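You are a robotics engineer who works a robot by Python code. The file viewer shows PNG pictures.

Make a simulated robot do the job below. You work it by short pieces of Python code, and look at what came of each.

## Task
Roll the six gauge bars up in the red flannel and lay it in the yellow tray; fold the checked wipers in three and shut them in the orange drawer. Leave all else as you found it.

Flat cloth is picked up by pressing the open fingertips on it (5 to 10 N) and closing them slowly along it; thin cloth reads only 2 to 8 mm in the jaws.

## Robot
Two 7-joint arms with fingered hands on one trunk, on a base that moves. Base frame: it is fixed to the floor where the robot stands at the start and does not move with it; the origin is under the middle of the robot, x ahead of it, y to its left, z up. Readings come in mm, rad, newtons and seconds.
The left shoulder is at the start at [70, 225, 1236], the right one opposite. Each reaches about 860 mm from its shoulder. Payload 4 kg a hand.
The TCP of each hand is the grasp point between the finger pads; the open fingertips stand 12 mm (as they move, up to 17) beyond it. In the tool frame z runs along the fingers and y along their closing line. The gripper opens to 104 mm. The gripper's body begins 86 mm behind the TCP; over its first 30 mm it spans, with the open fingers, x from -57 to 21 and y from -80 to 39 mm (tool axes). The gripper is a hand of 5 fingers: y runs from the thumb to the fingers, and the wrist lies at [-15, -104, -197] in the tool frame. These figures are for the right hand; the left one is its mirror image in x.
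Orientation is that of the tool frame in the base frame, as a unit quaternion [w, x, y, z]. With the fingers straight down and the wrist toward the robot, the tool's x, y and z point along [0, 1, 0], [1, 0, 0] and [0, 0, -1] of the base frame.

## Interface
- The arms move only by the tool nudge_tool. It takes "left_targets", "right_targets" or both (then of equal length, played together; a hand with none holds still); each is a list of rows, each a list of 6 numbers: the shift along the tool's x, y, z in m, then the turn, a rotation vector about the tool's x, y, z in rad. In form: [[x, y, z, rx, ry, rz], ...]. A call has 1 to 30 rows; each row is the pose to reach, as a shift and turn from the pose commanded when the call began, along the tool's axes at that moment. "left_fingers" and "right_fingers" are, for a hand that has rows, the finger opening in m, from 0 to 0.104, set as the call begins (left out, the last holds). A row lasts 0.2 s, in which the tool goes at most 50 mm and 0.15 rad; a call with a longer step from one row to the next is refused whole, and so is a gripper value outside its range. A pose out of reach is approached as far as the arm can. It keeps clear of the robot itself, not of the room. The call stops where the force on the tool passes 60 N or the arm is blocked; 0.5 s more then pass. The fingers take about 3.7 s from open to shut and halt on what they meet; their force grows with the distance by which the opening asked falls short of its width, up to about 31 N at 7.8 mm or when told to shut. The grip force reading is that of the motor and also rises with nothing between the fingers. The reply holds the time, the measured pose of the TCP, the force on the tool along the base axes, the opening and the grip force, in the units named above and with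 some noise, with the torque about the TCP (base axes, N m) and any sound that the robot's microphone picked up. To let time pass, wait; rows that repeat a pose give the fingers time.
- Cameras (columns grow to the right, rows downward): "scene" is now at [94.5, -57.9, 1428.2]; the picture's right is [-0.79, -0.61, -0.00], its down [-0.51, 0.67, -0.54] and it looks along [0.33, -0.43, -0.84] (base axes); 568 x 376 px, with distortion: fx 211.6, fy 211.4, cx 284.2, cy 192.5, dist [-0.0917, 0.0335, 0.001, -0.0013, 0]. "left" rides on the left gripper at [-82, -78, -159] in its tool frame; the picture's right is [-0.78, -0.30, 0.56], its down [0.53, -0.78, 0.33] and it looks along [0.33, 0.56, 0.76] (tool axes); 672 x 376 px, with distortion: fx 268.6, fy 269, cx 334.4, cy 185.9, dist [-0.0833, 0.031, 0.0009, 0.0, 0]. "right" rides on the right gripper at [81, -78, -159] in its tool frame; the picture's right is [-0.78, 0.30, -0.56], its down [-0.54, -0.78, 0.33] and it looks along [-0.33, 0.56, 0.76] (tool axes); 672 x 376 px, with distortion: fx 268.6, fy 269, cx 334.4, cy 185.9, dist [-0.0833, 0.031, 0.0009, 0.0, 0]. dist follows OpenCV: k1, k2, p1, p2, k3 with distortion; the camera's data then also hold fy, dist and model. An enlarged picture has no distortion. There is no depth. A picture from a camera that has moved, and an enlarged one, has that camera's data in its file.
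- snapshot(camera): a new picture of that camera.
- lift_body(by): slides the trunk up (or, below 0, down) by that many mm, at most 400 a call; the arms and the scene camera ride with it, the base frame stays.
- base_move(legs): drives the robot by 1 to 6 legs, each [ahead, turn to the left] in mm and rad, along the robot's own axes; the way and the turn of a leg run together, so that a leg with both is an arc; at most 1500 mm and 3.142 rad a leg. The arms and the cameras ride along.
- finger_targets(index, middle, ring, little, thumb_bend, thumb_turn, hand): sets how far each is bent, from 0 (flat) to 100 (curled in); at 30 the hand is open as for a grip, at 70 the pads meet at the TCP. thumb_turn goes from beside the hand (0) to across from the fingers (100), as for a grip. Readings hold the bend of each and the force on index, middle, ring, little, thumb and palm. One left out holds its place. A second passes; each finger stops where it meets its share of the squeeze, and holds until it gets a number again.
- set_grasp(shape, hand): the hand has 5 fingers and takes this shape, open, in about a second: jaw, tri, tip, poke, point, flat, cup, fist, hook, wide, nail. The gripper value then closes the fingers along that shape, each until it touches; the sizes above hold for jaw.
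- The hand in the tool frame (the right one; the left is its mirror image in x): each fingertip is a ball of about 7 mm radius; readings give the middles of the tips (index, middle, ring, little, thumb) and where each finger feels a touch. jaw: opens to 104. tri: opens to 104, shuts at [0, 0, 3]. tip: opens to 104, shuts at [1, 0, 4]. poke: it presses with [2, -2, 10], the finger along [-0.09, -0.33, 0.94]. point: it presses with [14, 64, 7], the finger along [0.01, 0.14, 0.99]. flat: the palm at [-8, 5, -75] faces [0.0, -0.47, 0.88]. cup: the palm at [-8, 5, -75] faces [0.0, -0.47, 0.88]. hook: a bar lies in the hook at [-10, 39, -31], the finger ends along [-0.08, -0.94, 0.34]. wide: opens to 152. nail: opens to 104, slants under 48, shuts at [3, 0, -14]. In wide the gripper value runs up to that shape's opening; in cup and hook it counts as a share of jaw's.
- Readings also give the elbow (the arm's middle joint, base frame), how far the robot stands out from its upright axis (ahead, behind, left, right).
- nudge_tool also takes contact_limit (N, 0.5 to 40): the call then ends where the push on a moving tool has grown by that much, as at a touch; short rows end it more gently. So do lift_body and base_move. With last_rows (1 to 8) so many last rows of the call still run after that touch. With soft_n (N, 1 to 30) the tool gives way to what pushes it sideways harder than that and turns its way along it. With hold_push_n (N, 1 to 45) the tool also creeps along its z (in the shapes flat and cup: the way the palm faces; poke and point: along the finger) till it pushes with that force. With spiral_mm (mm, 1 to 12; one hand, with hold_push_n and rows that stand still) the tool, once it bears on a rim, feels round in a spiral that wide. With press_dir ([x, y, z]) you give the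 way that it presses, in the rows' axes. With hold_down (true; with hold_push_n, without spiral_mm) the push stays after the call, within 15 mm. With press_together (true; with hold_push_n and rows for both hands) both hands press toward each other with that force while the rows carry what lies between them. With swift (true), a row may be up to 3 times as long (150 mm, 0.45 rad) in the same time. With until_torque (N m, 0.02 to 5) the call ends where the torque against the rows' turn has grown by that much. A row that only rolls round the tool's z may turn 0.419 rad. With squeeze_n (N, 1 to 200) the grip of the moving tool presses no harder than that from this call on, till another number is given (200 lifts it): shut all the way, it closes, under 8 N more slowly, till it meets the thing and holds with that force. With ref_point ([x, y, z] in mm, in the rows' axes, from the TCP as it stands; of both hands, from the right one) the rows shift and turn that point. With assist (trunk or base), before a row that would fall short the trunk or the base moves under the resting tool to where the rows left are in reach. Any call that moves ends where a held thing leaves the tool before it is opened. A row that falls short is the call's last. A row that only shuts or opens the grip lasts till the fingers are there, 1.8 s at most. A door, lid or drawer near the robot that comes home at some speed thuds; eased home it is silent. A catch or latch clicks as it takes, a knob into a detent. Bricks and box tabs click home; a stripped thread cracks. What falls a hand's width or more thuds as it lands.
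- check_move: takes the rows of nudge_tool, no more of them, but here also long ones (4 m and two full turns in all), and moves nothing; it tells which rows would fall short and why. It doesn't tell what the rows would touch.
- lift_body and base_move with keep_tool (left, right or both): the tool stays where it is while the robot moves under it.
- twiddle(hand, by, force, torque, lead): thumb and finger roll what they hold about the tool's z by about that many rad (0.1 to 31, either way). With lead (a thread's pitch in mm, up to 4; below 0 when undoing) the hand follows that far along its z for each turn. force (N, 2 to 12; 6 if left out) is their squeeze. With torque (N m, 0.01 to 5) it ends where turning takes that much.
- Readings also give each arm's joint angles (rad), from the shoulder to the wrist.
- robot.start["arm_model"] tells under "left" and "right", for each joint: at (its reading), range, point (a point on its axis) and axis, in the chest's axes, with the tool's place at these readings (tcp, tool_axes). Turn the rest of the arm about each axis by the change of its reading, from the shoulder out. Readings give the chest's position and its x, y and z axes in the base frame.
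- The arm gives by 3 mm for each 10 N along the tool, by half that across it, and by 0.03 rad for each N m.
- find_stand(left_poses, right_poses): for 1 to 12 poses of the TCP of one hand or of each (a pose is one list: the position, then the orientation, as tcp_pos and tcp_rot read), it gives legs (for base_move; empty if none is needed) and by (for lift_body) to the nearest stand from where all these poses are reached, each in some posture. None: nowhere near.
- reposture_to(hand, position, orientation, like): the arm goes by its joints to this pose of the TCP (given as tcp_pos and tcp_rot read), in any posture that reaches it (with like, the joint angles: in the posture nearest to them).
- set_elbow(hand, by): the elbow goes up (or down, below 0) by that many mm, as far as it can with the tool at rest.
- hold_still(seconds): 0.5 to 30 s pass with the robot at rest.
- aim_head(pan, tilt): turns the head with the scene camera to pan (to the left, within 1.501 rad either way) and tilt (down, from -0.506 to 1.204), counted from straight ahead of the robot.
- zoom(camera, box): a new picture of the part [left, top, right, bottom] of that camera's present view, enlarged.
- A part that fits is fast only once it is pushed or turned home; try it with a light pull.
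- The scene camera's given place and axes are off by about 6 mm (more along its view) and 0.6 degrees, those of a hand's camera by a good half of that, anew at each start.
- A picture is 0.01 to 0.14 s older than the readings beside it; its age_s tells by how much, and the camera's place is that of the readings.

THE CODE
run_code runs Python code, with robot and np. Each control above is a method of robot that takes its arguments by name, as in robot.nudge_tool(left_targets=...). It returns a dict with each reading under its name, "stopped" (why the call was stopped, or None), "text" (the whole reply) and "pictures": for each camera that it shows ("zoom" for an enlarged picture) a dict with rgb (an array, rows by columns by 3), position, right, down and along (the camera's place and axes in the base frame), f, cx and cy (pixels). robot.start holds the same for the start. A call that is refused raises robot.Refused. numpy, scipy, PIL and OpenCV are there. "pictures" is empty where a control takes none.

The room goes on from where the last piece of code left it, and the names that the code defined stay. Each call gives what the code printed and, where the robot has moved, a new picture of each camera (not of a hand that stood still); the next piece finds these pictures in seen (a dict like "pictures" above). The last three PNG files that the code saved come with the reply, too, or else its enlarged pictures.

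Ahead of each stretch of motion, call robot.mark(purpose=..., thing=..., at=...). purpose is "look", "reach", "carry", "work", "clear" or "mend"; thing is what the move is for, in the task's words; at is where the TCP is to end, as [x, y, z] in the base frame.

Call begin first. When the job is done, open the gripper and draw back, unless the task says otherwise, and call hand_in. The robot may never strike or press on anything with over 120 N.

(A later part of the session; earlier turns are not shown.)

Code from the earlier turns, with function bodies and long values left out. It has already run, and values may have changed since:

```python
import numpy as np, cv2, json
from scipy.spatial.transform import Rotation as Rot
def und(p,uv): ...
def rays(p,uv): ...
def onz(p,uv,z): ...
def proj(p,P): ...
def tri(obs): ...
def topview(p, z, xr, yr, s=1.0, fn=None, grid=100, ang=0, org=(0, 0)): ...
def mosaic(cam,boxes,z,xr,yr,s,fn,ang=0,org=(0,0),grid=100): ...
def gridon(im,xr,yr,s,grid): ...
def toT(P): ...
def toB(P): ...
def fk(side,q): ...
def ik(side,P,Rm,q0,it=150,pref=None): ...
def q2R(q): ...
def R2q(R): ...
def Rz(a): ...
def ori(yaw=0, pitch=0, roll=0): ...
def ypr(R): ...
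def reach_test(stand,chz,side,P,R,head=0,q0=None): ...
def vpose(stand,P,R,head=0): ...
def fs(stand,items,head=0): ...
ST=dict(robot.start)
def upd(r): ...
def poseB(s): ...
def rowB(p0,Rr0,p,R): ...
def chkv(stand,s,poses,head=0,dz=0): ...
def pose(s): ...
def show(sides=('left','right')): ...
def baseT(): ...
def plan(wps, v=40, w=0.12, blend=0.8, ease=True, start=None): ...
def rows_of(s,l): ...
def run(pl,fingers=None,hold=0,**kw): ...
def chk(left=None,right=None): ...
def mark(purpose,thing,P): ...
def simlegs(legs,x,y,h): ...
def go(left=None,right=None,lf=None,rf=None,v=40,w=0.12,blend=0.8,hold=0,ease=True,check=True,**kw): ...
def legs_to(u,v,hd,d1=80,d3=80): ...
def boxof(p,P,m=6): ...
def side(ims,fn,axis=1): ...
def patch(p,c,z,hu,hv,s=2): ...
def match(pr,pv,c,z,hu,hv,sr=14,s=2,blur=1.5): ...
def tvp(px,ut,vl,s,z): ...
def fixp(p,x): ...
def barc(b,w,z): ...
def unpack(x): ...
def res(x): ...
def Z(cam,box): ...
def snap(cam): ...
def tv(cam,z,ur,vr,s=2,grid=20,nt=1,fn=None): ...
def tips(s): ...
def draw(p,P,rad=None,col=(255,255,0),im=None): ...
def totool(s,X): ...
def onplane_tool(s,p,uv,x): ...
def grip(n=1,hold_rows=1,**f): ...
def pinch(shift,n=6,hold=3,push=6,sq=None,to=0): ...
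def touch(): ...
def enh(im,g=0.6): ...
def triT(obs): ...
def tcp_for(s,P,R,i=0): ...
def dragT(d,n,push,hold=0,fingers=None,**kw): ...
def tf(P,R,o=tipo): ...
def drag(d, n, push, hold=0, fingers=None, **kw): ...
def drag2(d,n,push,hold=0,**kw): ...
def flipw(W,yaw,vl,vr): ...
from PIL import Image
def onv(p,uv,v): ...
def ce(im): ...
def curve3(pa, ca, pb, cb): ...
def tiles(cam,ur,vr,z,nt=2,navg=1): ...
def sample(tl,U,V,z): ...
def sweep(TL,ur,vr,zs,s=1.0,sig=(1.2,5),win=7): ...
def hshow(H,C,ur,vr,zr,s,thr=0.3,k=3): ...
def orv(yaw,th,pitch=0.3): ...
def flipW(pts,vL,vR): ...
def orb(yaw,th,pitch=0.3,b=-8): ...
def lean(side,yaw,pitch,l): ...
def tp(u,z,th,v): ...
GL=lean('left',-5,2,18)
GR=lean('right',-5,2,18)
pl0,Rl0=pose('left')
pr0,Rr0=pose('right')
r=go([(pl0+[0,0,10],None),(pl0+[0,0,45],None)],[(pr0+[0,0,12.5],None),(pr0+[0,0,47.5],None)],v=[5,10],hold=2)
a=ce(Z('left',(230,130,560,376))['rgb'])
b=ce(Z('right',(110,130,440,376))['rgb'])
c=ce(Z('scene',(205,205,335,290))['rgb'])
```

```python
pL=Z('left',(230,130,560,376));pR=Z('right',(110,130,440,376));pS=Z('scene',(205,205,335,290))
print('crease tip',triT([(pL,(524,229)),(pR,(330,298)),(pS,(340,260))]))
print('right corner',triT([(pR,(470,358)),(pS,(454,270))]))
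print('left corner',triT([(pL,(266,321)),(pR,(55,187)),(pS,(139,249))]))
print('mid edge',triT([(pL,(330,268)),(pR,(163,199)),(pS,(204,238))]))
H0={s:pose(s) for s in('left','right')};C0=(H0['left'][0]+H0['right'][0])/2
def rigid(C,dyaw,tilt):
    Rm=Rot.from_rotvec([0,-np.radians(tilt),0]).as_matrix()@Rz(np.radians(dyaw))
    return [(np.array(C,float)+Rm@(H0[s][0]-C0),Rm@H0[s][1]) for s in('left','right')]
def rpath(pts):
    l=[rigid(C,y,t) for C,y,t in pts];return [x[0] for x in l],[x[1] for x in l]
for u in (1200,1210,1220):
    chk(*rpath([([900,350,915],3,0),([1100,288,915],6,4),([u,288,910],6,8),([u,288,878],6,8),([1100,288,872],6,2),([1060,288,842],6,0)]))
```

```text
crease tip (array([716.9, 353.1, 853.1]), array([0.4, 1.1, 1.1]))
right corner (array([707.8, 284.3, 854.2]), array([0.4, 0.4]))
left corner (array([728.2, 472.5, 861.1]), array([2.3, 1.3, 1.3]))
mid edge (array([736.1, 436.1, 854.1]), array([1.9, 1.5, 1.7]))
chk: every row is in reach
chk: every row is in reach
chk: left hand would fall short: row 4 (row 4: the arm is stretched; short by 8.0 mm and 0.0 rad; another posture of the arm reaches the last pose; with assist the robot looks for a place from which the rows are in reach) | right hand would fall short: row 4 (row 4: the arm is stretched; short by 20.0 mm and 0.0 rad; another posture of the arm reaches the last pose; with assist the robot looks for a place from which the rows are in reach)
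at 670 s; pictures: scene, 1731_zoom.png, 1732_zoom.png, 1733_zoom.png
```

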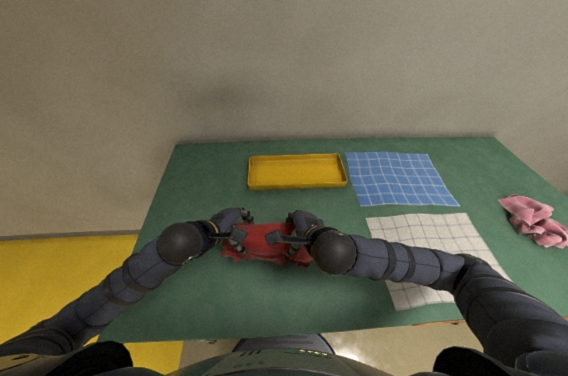

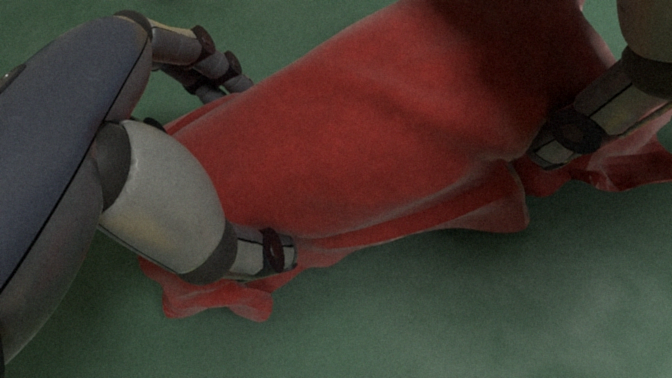

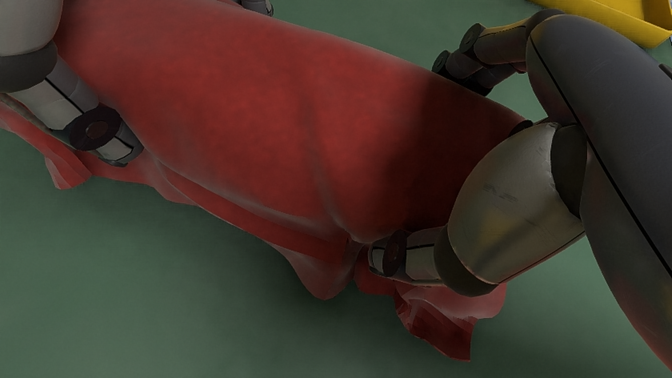

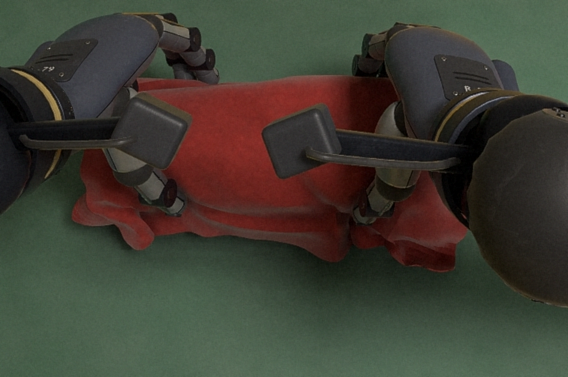

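```python
def Cof(cu,cz,t,v=293):
    t_=np.radians(t);return [cu+36*np.cos(t_)-16.6*np.sin(t_),v,cz+16.6*np.cos(t_)+36*np.sin(t_)]
P=[([850,372,905],1.5,0),([1080,300,915],6,8),(Cof(1176,890,18),6,18),(Cof(1181,862,18),6,18)]
L,Rr=rpath(P)
r=go(L,Rr,v=[22,28,22,10],w=0.06,blend=0.8)
show(['left','right']);print(tips('left').round(0)[[0,1,4]],tips('right').round(0)[[0,1,4]])
a=ce(Z('left',(230,130,560,376))['rgb']);b=ce(Z('right',(110,130,440,376))['rgb'])
side([a,b],'/tmp/a.png',1)
```

```text
t 678.2 stopped None
left [1209.5  351.6  887.6] ypr [  1.3  19.3 -18.3] open 67.1 grip 30.3 F [-0.1  3.5 -4.5] ff [0.6, 1.3, 0.0, 0.0, 2.1, 0.0] elb [ 768.  560. 1033.] q [1.01, 0.0, -0.69, 0.73, 0.25, -0.6, 0.73]
right [1209.3  234.3  889.2] ypr [ 0.7 20.2 17.7] open 55.0 grip 29.8 F [-0.6 -1.2 -3. ] ff [0.4, 0.5, 0.0, 0.1, 7.0, 0.0] elb [ 753.   68. 1064.] q [1.12, 0.22, -1.06, 0.71, 0.87, -0.44, 0.47]
  > left joints allow a turn about the tool's z of: [0.349, -0.698]
  > right joints allow a turn about the tool's z of: [1.047, 0.0]
[[1248.  343.  900.]
 [1250.  359.  895.]
 [1169.  350.  870.]] [[1246.  243.  901.]
 [1248.  228.  896.]
 [1167.  235.  871.]]
at 678 s; pictures: scene, right, left, a.png
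```

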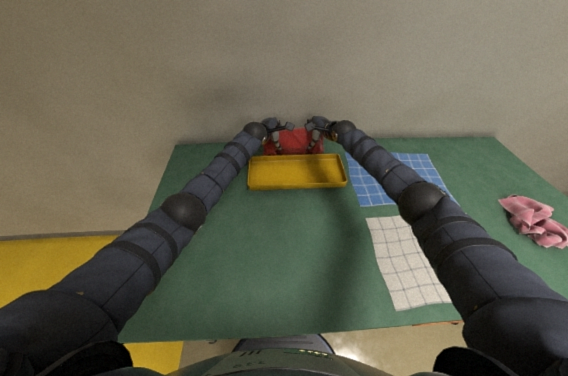

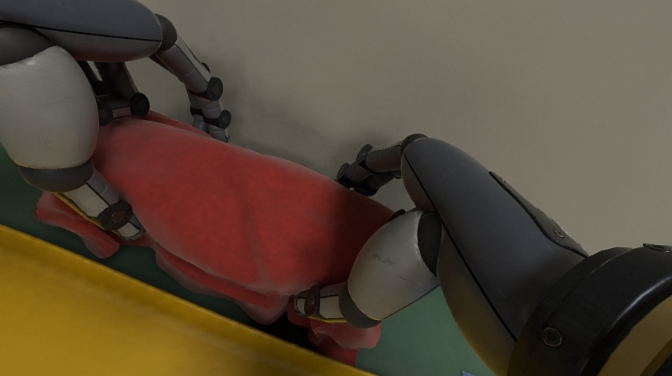

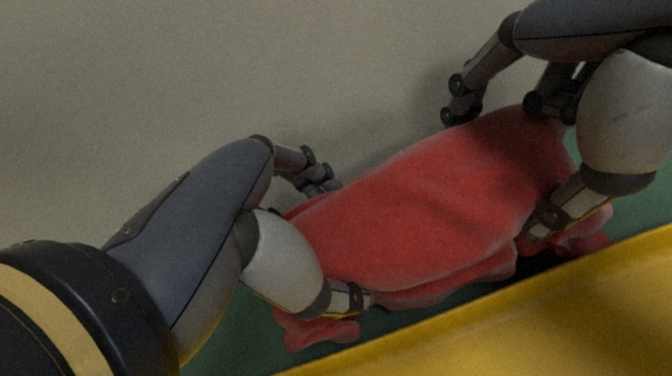

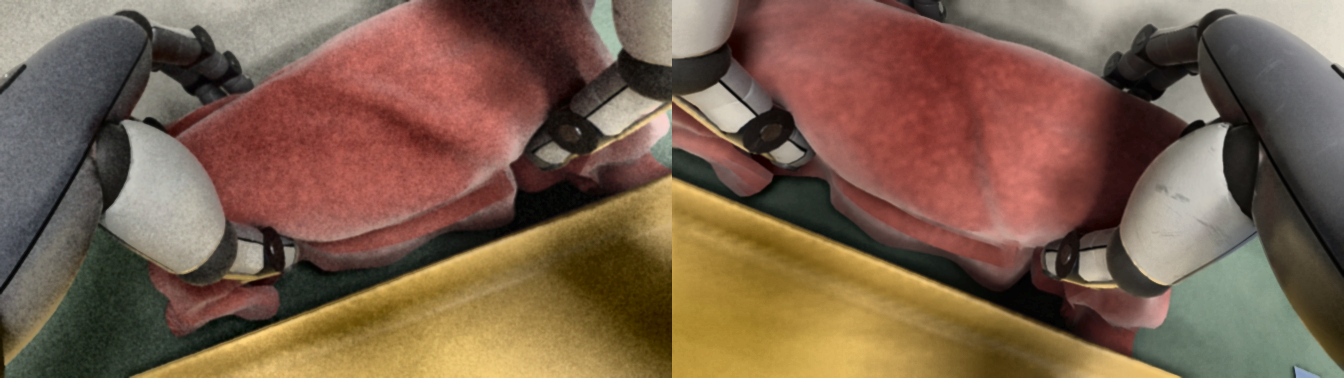

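```python
P=[(Cof(1160,859,18),6,18),(Cof(1139,858.5,18),6,18),(Cof(1062,834,18),6,18),(Cof(1050,831.5,14),6,14),(Cof(1042,830.5,8),6,8),(Cof(1034,829.5,1),6,1)]
L,Rr=rpath(P)
r=go(L,Rr,v=[9,9,10,7,6,5],w=0.06,blend=0.5,contact_limit=9)
show(['left','right']);print(tips('left').round(0)[[0,1,4]],tips('right').round(0)[[0,1,4]])
a=ce(Z('left',(230,130,560,376))['rgb']);b=ce(Z('right',(110,130,440,376))['rgb'])
side([a,b],'/tmp/a.png',1)
c=ce(Z('scene',(235,135,360,205))['rgb']);Image.fromarray(c).resize((1136,754)).save('/tmp/c.png')
```

```text
t 688.3 stopped None
left [1069.4  351.8  846. ] ypr [  1.1   3.  -18.3] open 65.9 grip 30.2 F [-0.2  2.4 -3.5] ff [0.6, 1.1, 0.0, 0.1, 3.4, 0.0] elb [715. 615. 963.] q [0.74, 0.17, -0.71, 1.34, 0.31, -1.11, 0.86]
right [1069.5  234.1  849.6] ypr [ 1.   3.  17.7] open 55.0 grip 30.0 F [ 2.8 -1.1 -3.6] ff [0.5, 0.6, 0.0, 0.1, 15.3, 0.1] elb [ 699.  -17. 1028.] q [0.94, 0.49, -1.06, 1.35, 0.76, -0.88, 0.81]
  > left joints allow a turn about the tool's z of: [1.571, -1.571]
  > right joints allow a turn about the tool's z of: [1.745, -1.396]
[[1110.  343.  848.]
 [1109.  359.  842.]
 [1026.  352.  841.]] [[1108.  243.  850.]
 [1109.  228.  844.]
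 [1026.  234.  845.]]
at 689 s; pictures: scene, right, left, a.png, c.png
```

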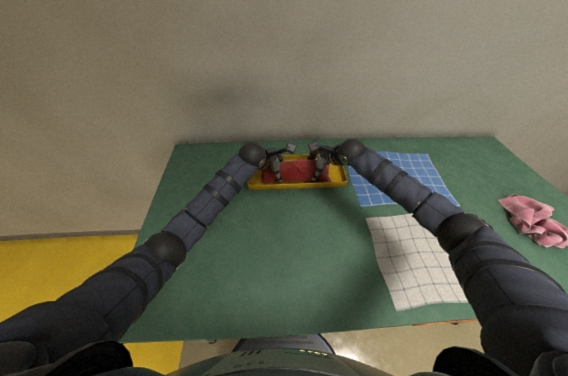

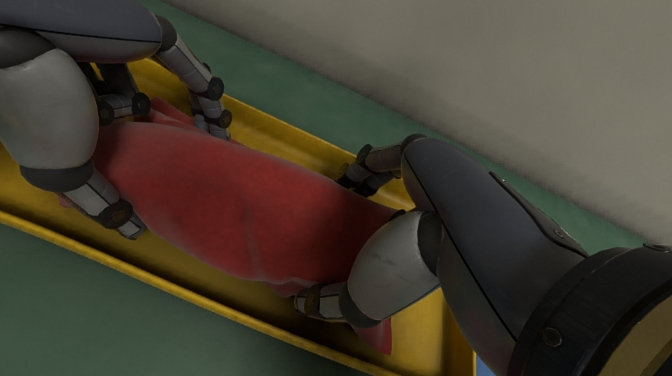

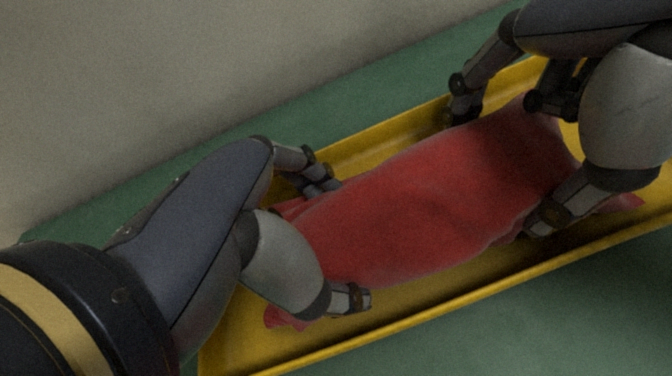

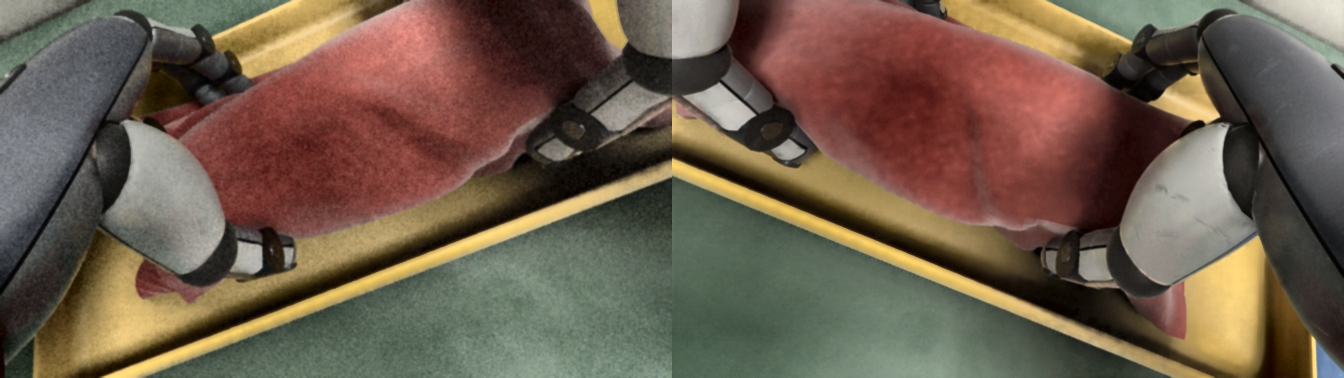

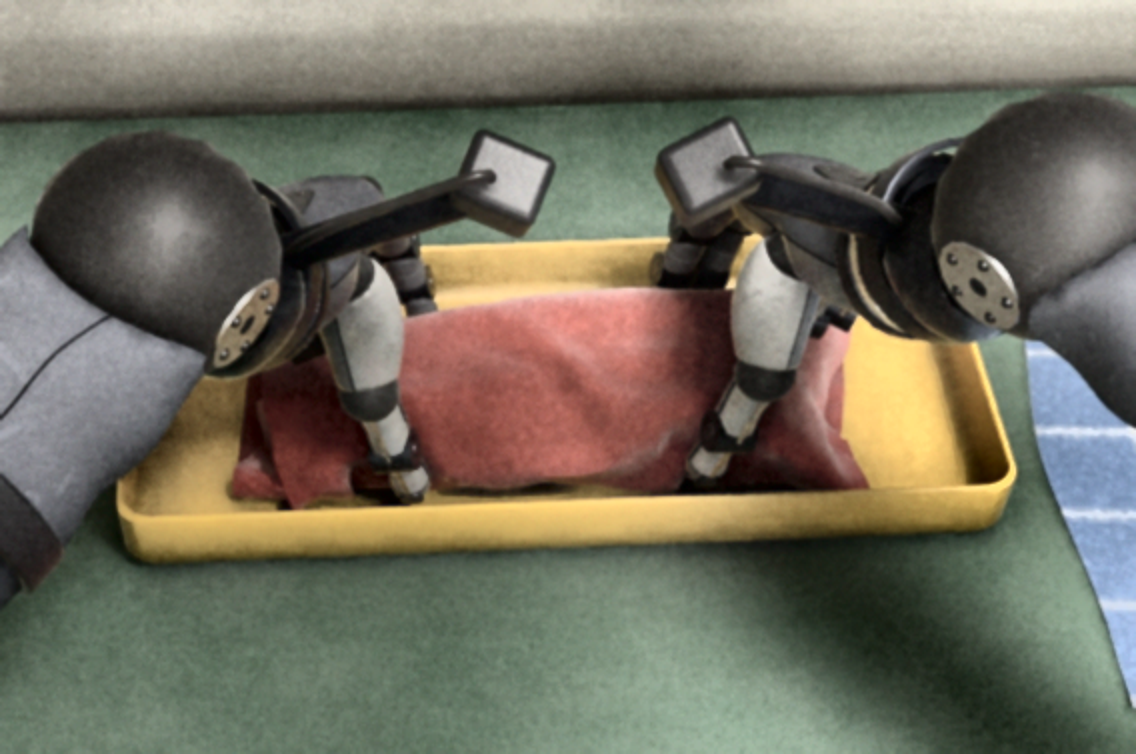

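```python
pl0,_=pose('left');pr0,_=pose('right')
r=go([(pl0+[-2,0,-5.5],None)],[(pr0+[-2,0,-7],None)],v=2,hold=2,blend=0.3)
show(['left','right']);print(ST.get('left_mean force'),ST.get('right_mean force'))
```

```text
t 693.7 stopped None
left [1067.4  351.8  844.2] ypr [  1.    2.8 -18.2] open 64.4 grip 30.0 F [1.2 2.3 5. ] ff [0.5, 1.2, 0.1, 0.1, 3.2, 0.1] elb [714. 616. 962.] q [0.73, 0.17, -0.71, 1.34, 0.31, -1.1, 0.85]
right [1067.1  234.1  845.6] ypr [ 1.1  3.  17.8] open 55.0 grip 30.0 F [ 2.4 -2.1  0.7] ff [0.5, 0.6, 0.0, 0.0, 13.4, 0.0] elb [ 697.  -16. 1026.] q [0.93, 0.49, -1.06, 1.34, 0.76, -0.87, 0.81]
  > left joints allow a turn about the tool's z of: [1.571, -1.571]
  > right joints allow a turn about the tool's z of: [1.745, -1.396]
[1.92, 1.55, 4.91] [1.38, -2.81, 0.64]
at 694 s; pictures: scene, right
```

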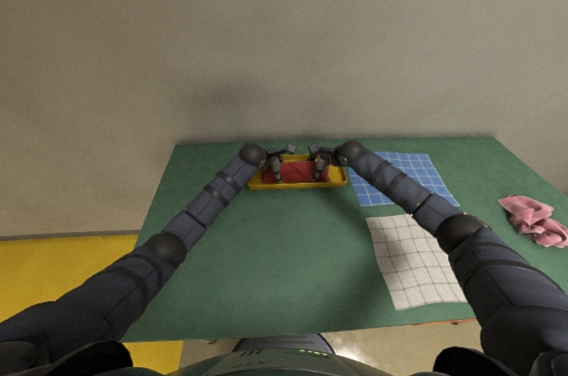

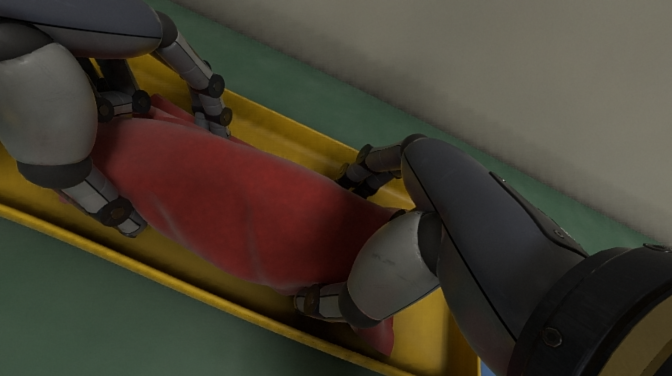

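```python
mark('clear','red flannel roll',[1040,293,930])
r=grip(n=5,left=80,right=80)
show(['left','right']);print(tips('left').round(0)[[0,1,4]],tips('right').round(0)[[0,1,4]])
pl0,Rl0=pose('left');pr0,Rr0=pose('right')
r=go([(pl0+[0,0,25],None),(pl0+[0,3,55],None),([1000,440,940],lean('left',-10,3,10))],[(pr0+[0,0,25],None),(pr0+[0,-3,55],None),([1000,150,940],lean('right',10,3,10))],lf=86,rf=86,v=[8,16,30],blend=0.5)
show(['left','right'])
c=ce(Z('scene',(235,135,360,205))['rgb']);Image.fromarray(c).resize((1136,754)).save('/tmp/c.png')
b=ce(tv('left',845,(980,1160),(100,480),s=2.4,grid=20,nt=1))
c=ce(tv('right',845,(980,1160),(100,480),s=2.4,grid=20,nt=1))
side([b,c],'/tmp/b.png',0)
```

```text
t 697.6 stopped None
left [1068.   352.2  843.5] ypr [  0.8   3.4 -18.5] open 80.0 grip 0.0 F [ 1.5  1.4 -0.6] ff [0.0, 0.0, 0.0, 0.0, 0.1, 0.0] elb [712. 616. 961.] q [0.73, 0.17, -0.71, 1.34, 0.31, -1.1, 0.85]
right [1067.7  234.1  845.4] ypr [ 1.2  2.8 17.7] open 79.6 grip 0.1 F [ 1.4  0.5 -0.5] ff [0.0, 0.1, 0.0, 0.0, 0.0, 0.1] elb [ 698.  -16. 1026.] q [0.94, 0.49, -1.06, 1.34, 0.76, -0.88, 0.8]
  > left joints allow a turn about the tool's z of: [1.745, -1.571]
  > right joints allow a turn about the tool's z of: [1.745, -1.396]
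[[1115.  344.  845.]
 [1115.  360.  840.]
 [1020.  351.  838.]] [[1114.  245.  846.]
 [1115.  228.  841.]
 [1020.  234.  840.]]
t 700.3 stopped None
left [999.8 439.6 936.4] ypr [-9.7  2.9 -9.8] open 85.8 grip 0.0 F [1.8 1.1 0.5] ff [0.1, 0.0, 0.0, 0.0, 0.0, 0.1] elb [702. 704. 979.] q [0.73, 0.44, -0.63, 1.81, 0.54, -1.44, 0.67]
right [999.2 150.6 936.5] ypr [ 9.7  3.2 10. ] open 85.8 grip 0.2 F [-0.3  1.1 -1.5] ff [0.0, 0.0, 0.0, 0.0, 0.0, 0.0] elb [ 651. -104. 1076.] q [1.0, 0.82, -1.0, 1.73, 0.96, -1.06, 0.65]
  > left joints allow a turn about the tool's z of: [3.316, -2.443]
  > right joints allow a turn about the tool's z of: [2.793, -2.443]
at 701 s; pictures: scene, right, left, c.png, b.png
```

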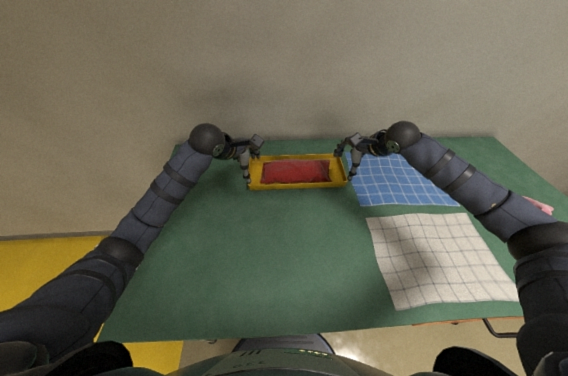

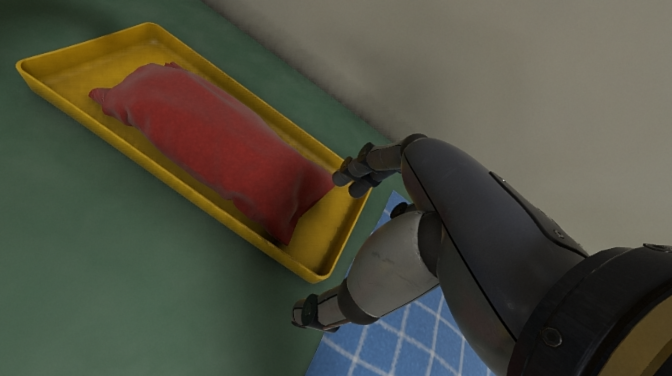

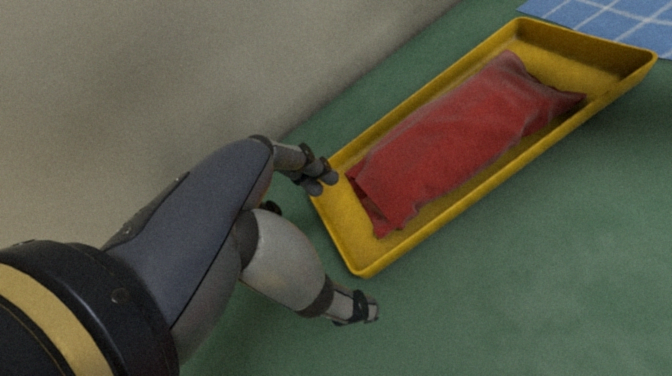

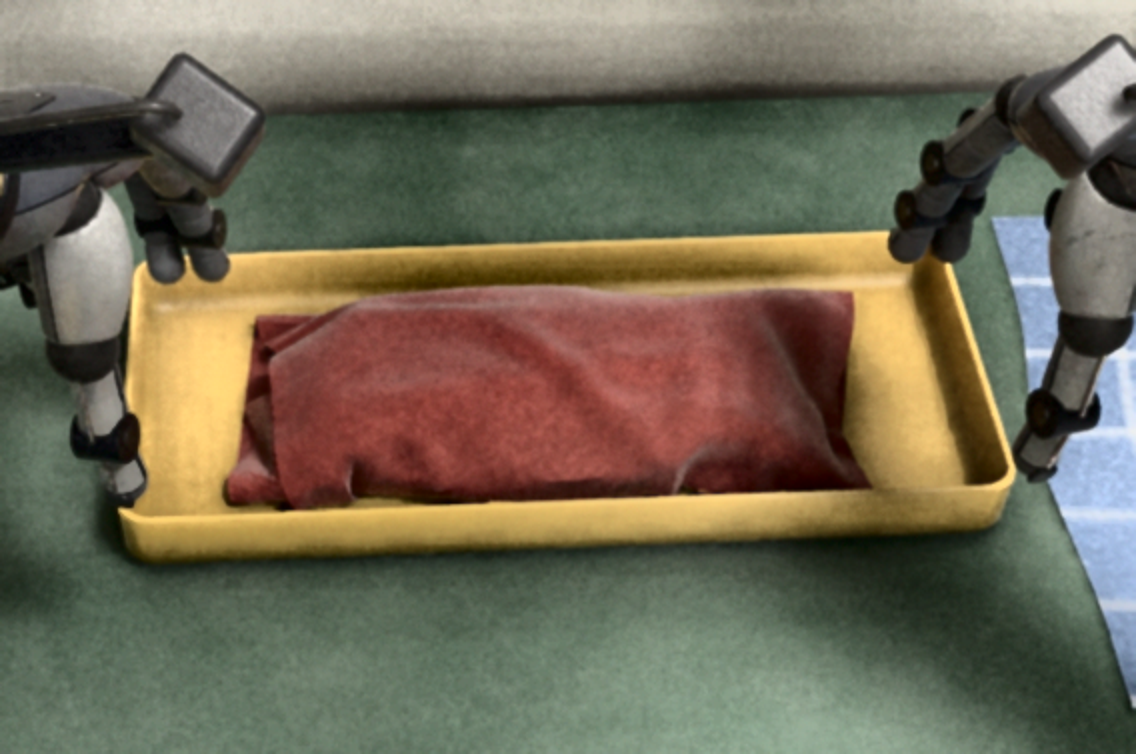

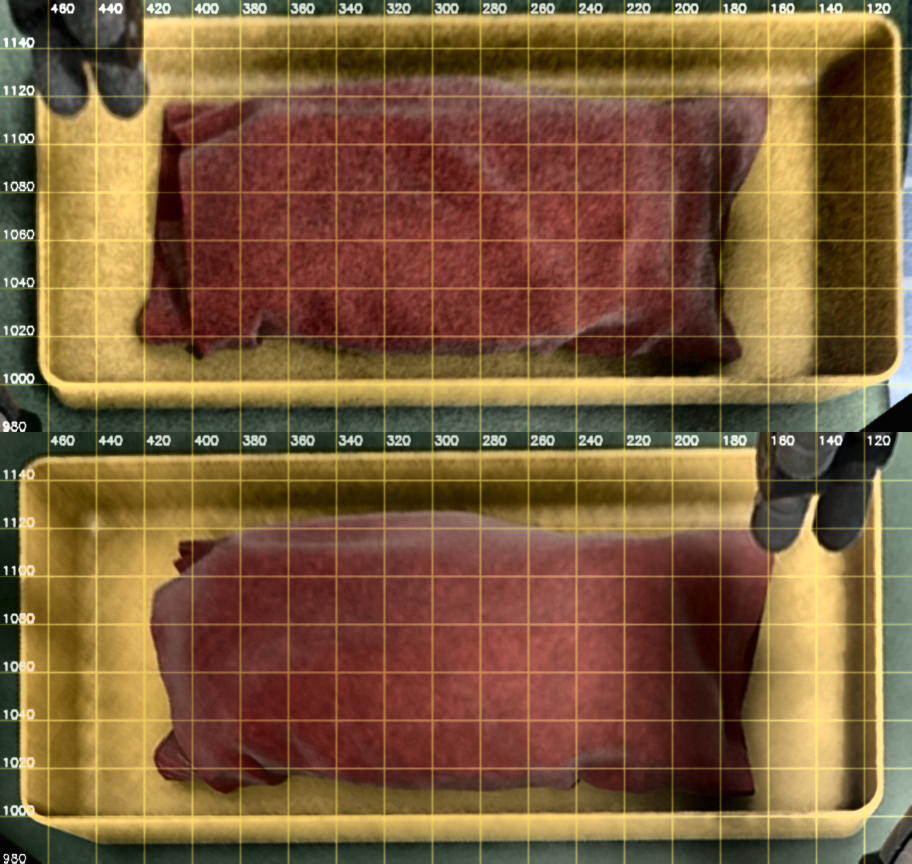

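```python
p=snap('scene');Image.fromarray(p['rgb']).resize((1136,752),Image.LANCZOS).save('/tmp/a.png')
a=tv('scene',822,(540,1280),(-700,160),s=1.3,grid=50,nt=3);Image.fromarray(a).save('/tmp/b.png')
print(baseT(),ST['stands out'])
```

```text
(array([ 400.33,  364.56, 1195.9 ]), np.float64(-2.959856503639438)) [680.0, 270.0, 430.0, 540.0]
at 702 s; pictures: a.png, b.png
```

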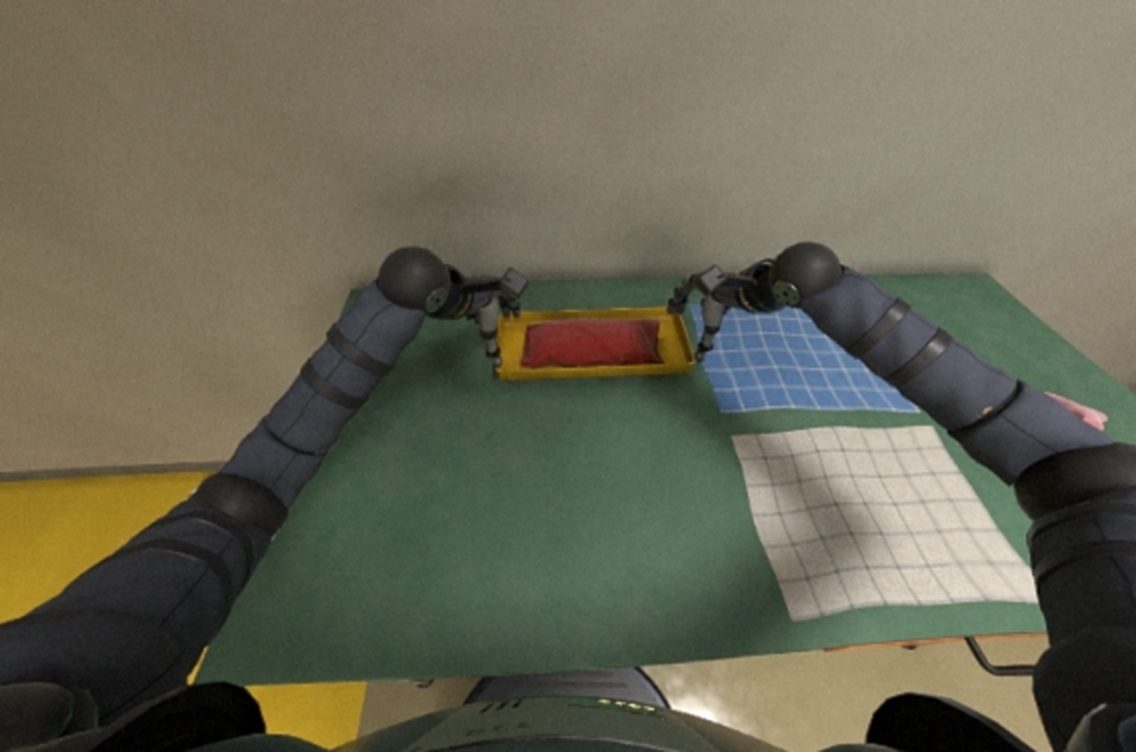

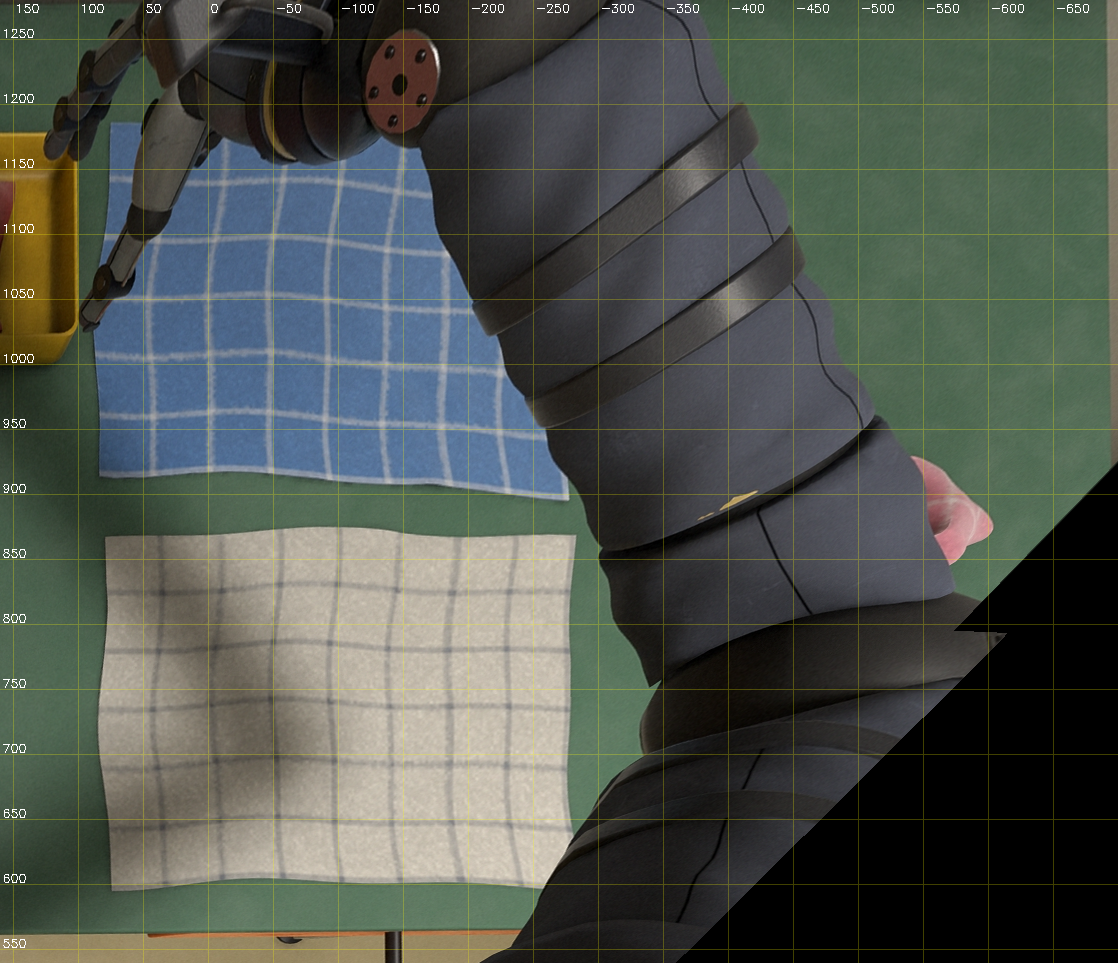

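```python
c,h=baseT()
for d1,d3 in((-150,120),(-200,150),(-120,100)):
    lg=legs_to(297,-170,0,d1,d3);print(np.round(lg,2).tolist())
    X=[c[0],c[1],np.radians(h)];o=[]
    for l in lg:
        for k in range(4):
            X=simlegs([(l[0]/4,l[1]/4)],*X);o.append((round(X[0]),round(X[1]),round(np.degrees(X[2]))))
    print(o)
```

```text
[[-150.0, -1.68], [564.53, 0.0], [120.0, 1.73]]
[(364, 374, -27), (335, 398, -51), (319, 431, -75), (317, 468, -99), (295, 329, -99), (272, 189, -99), (250, 50, -99), (228, -90, -99), (230, -119, -74), (244, -146, -49), (268, -164, -25), (297, -170, 0)]
[[-200.0, -1.65], [576.94, 0.0], [150.0, 1.7]]
[(352, 377, -27), (313, 408, -50), (290, 452, -74), (287, 502, -98), (267, 359, -98), (248, 216, -98), (229, 73, -98), (210, -70, -98), (213, -107, -73), (231, -140, -49), (261, -162, -24), (297, -170, 0)]
[[-120.0, -1.69], [558.26, 0.0], [100.0, 1.74]]
[(372, 372, -27), (349, 391, -51), (335, 418, -75), (334, 447, -100), (311, 310, -100), (287, 172, -100), (264, 35, -100), (240, -103, -100), (242, -128, -75), (253, -150, -50), (273, -165, -25), (297, -170, 0)]
at 702 s; pictures: none, as the robot has not moved
```

```python
mark('reach','white checked wiper',[850,-95,936])
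r=upd(robot.base_move(legs=legs_to(297,-170,0,-110,90)))
print(r['stopped'],baseT());show(['left','right'])
p=snap('scene');Image.fromarray(p['rgb']).resize((1136,752),Image.LANCZOS).save('/tmp/a.png')
```

```text
None (array([ 320.38, -171.81, 1195.9 ]), np.float64(2.649737291849613))
t 713.5 stopped None
left [910.  -39.1 936. ] ypr [-4.1  2.9 -9.9] open 85.8 grip 0.1 F [0.6 0.5 0. ] ff [0.1, 0.0, 0.0, 0.1, 0.0, 0.0] elb [588. 194. 979.] q [0.73, 0.44, -0.63, 1.81, 0.54, -1.44, 0.67]
right [ 937.5 -326.6  935.6] ypr [15.3  3.1 10.1] open 85.8 grip 0.0 F [0.7 1.2 0.2] ff [0.0, 0.1, 0.0, 0.0, 0.0, 0.0] elb [ 615. -615. 1076.] q [0.99, 0.82, -1.0, 1.73, 0.96, -1.06, 0.64]
at 713 s; pictures: scene, right, left, a.png
```

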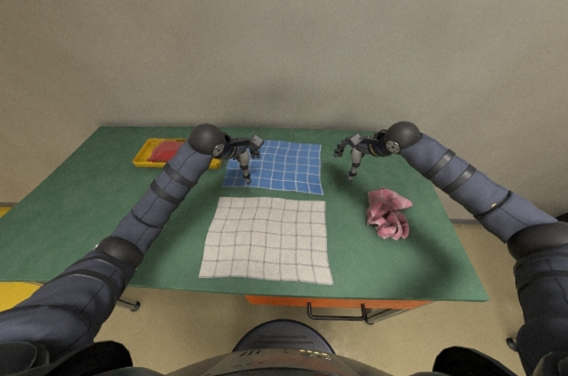

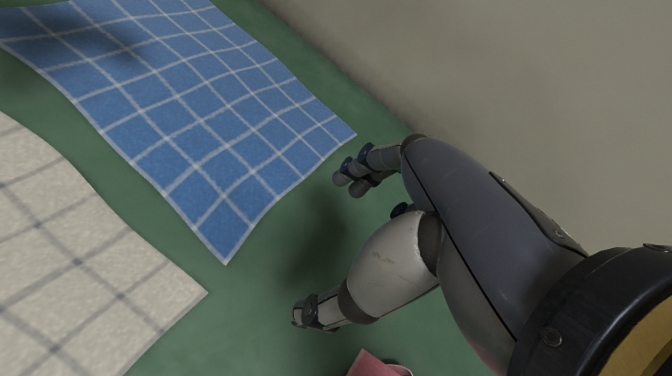

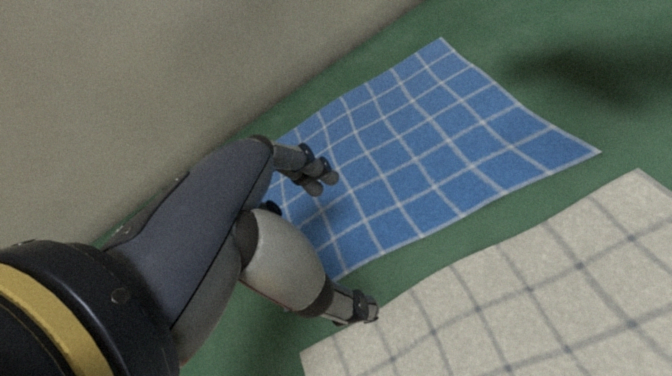

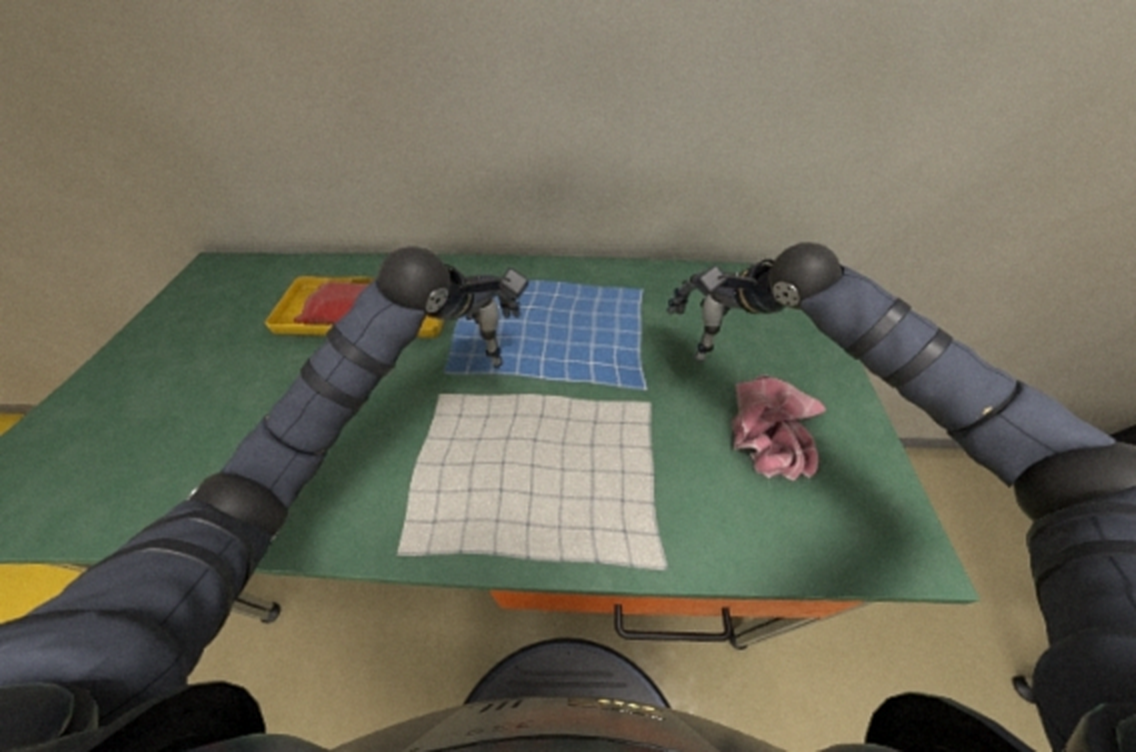

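```python
a=tv('scene',822,(560,1210),(-320,130),s=2,grid=20,nt=3);Image.fromarray(a).save('/tmp/b.png')
c=Z('scene',(350,180,430,248))['rgb'];Image.fromarray(ce(c)).resize((1136,754),Image.LANCZOS).save('/tmp/a.png')
c=Z('scene',(230,280,450,350))['rgb'];Image.fromarray(c).resize((1136,754),Image.LANCZOS).save('/tmp/c.png')
```

```text
at 713 s; pictures: b.png, a.png, c.png
```

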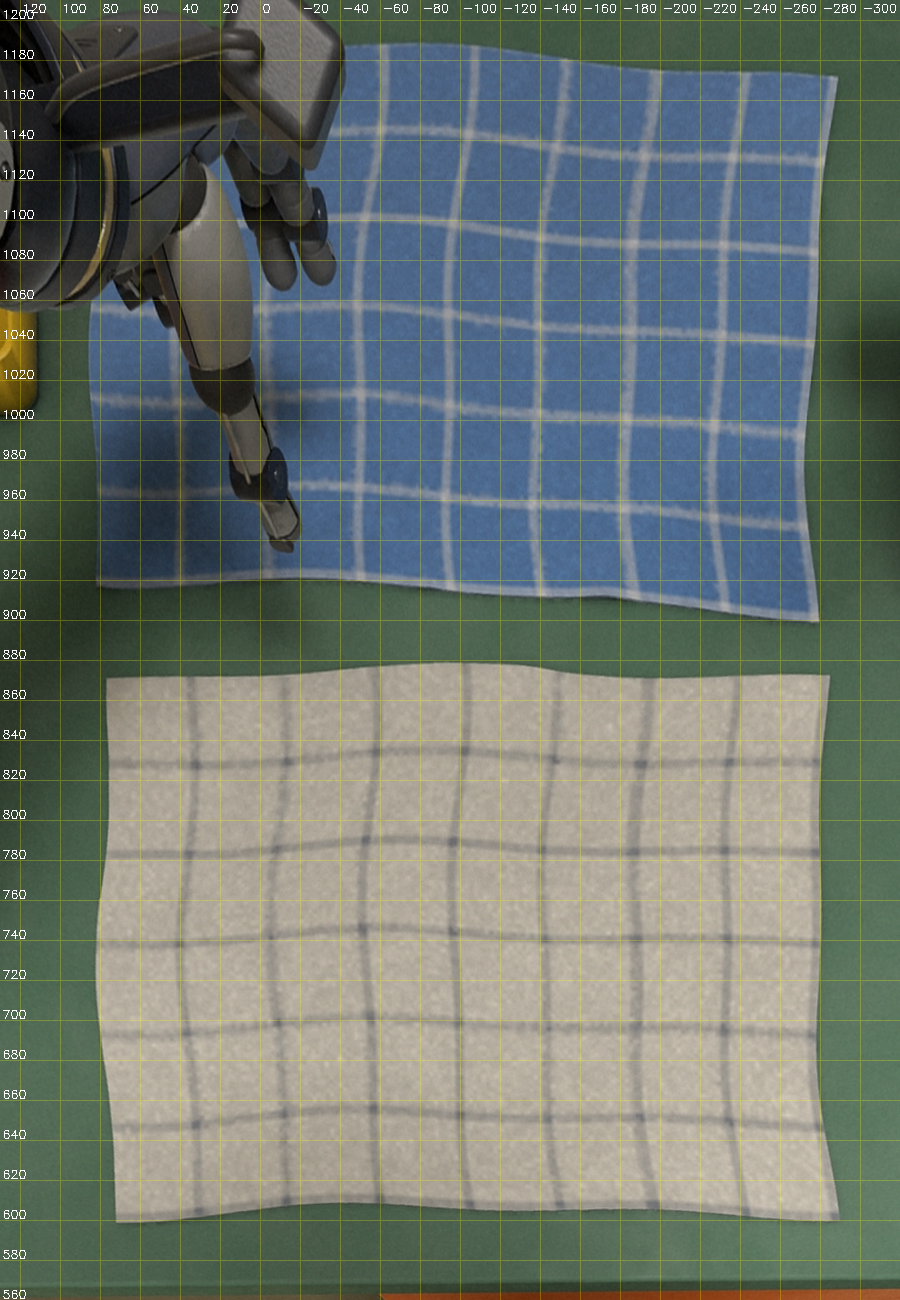

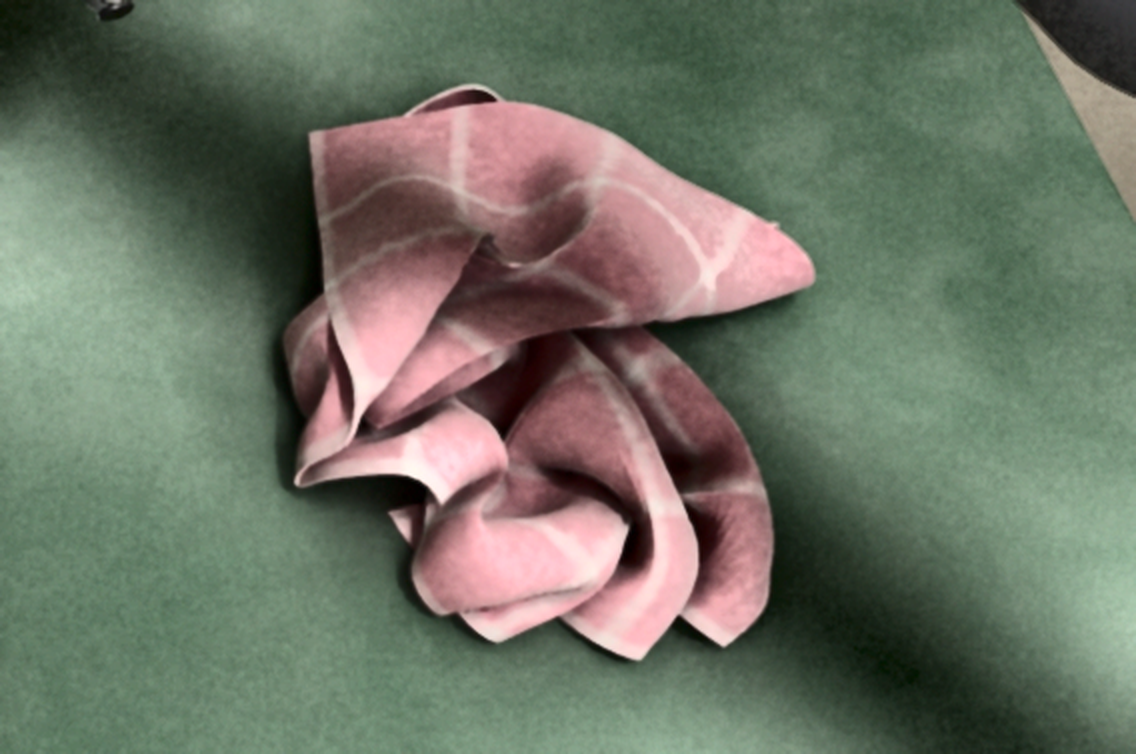

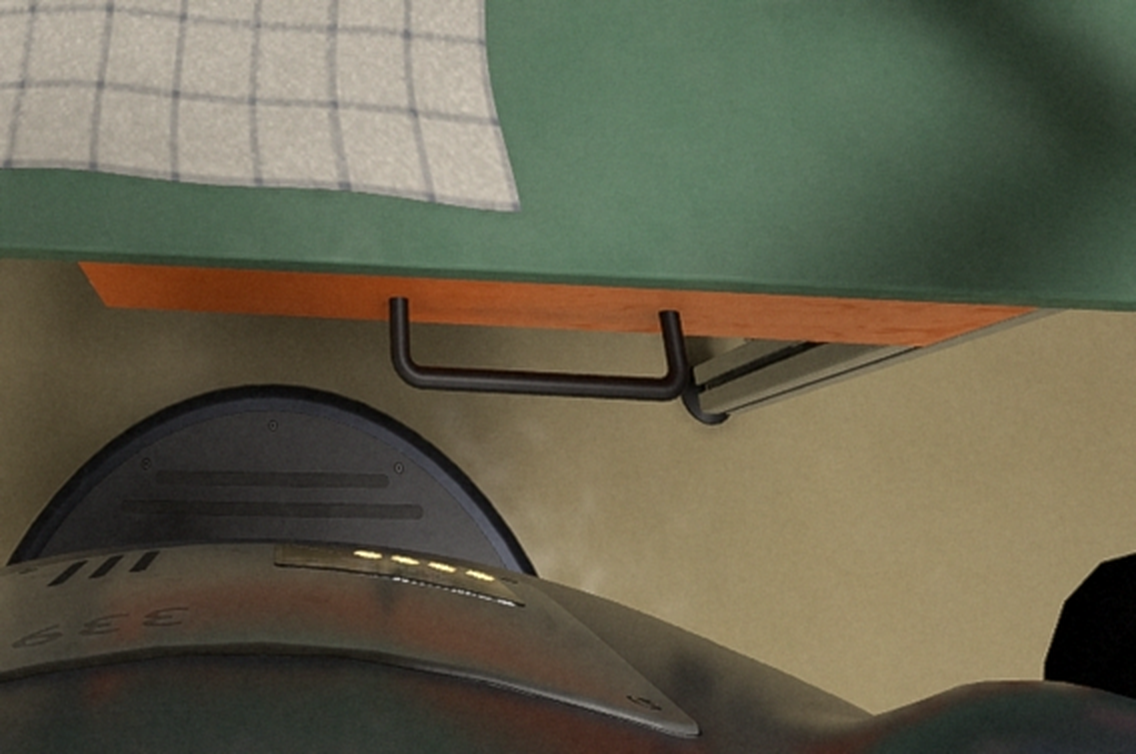

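```python
pS=snap('scene');pL=snap('left');pR=snap('right')
print('white far right',toT(onz(pR,(208,293),822)).round(1),toT(onz(pL,(638,168),822)).round(1),toT(onz(pS,(325.3,201.5),822)).round(1))
print('blue near right',toT(onz(pR,(225.5,265),822)).round(1),toT(onz(pL,(601,152),822)).round(1))
pZ=Z('scene',(230,280,450,350))
def onu(p,uv,u):
    d=rays(p,uv)[0];o=toT(p['position']);dT=toT(p['position']+d)-o
    return (o+dT*(u-o[0])/dT[0]).round(0)
for uu in (570,580):
    print(uu,[onu(pZ,(x/2,y/2),uu).tolist() for x,y in[(79,262),(107,305),(922,345),(1025,312),(400,300),(669,314)]])
print(toT(pS['position']))
```

```text
white far right [[ 870.8 -282.9  822. ]] [[ 872.5 -286.2  822. ]] [[ 871.3 -284.1  822. ]]
blue near right [[ 899.1 -277.1  822. ]] [[ 899.9 -280.   822. ]]
570 [[570.0, -54.0, 787.0], [570.0, -54.0, 668.0], [570.0, -551.0, 695.0], [570.0, -553.0, 799.0], [570.0, -234.0, 736.0], [570.0, -386.0, 741.0]]
580 [[580.0, -45.0, 737.0], [580.0, -45.0, 608.0], [580.0, -582.0, 637.0], [580.0, -584.0, 750.0], [580.0, -239.0, 682.0], [580.0, -404.0, 688.0]]
[ 446.78 -165.24 1399.68]
at 713 s; pictures: 1790_zoom.png
```

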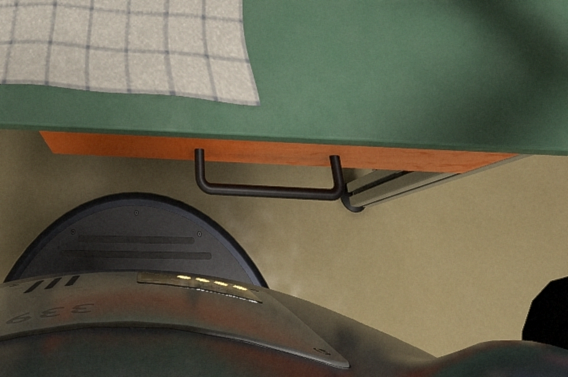

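```python
mark('reach','white checked wiper',[735,-262,900])
r=upd(robot.base_move(legs=[[-120,-0.046]]))
print(r['stopped'],baseT())
r=upd(robot.set_grasp(shape='tip',hand='left'));r=upd(robot.set_grasp(shape='tip',hand='right'))
FL=lean('left',0,1.3,15);FR=lean('right',0,1.3,15)
L=[([838,-200,900],FL),([838,-262,834],FL),([818,-262,834],FL),([818,-150,945],FL),([818,-32,1060],FL),([818,78,936],FL),([818,-11,843],FL)]
Rr=[([636,-330,900],FR),([636,-262,834],FR),([656,-262,834],FR),([656,-150,945],FR),([656,-32,1060],FR),([656,78,936],FR),([656,-11,843],FR)]
chk(L,Rr)
```

```text
None (array([ 202.76, -173.32, 1195.9 ]), np.float64(0.04700109775283649))
chk: every row is in reach
at 717 s; pictures: scene, right, left
```

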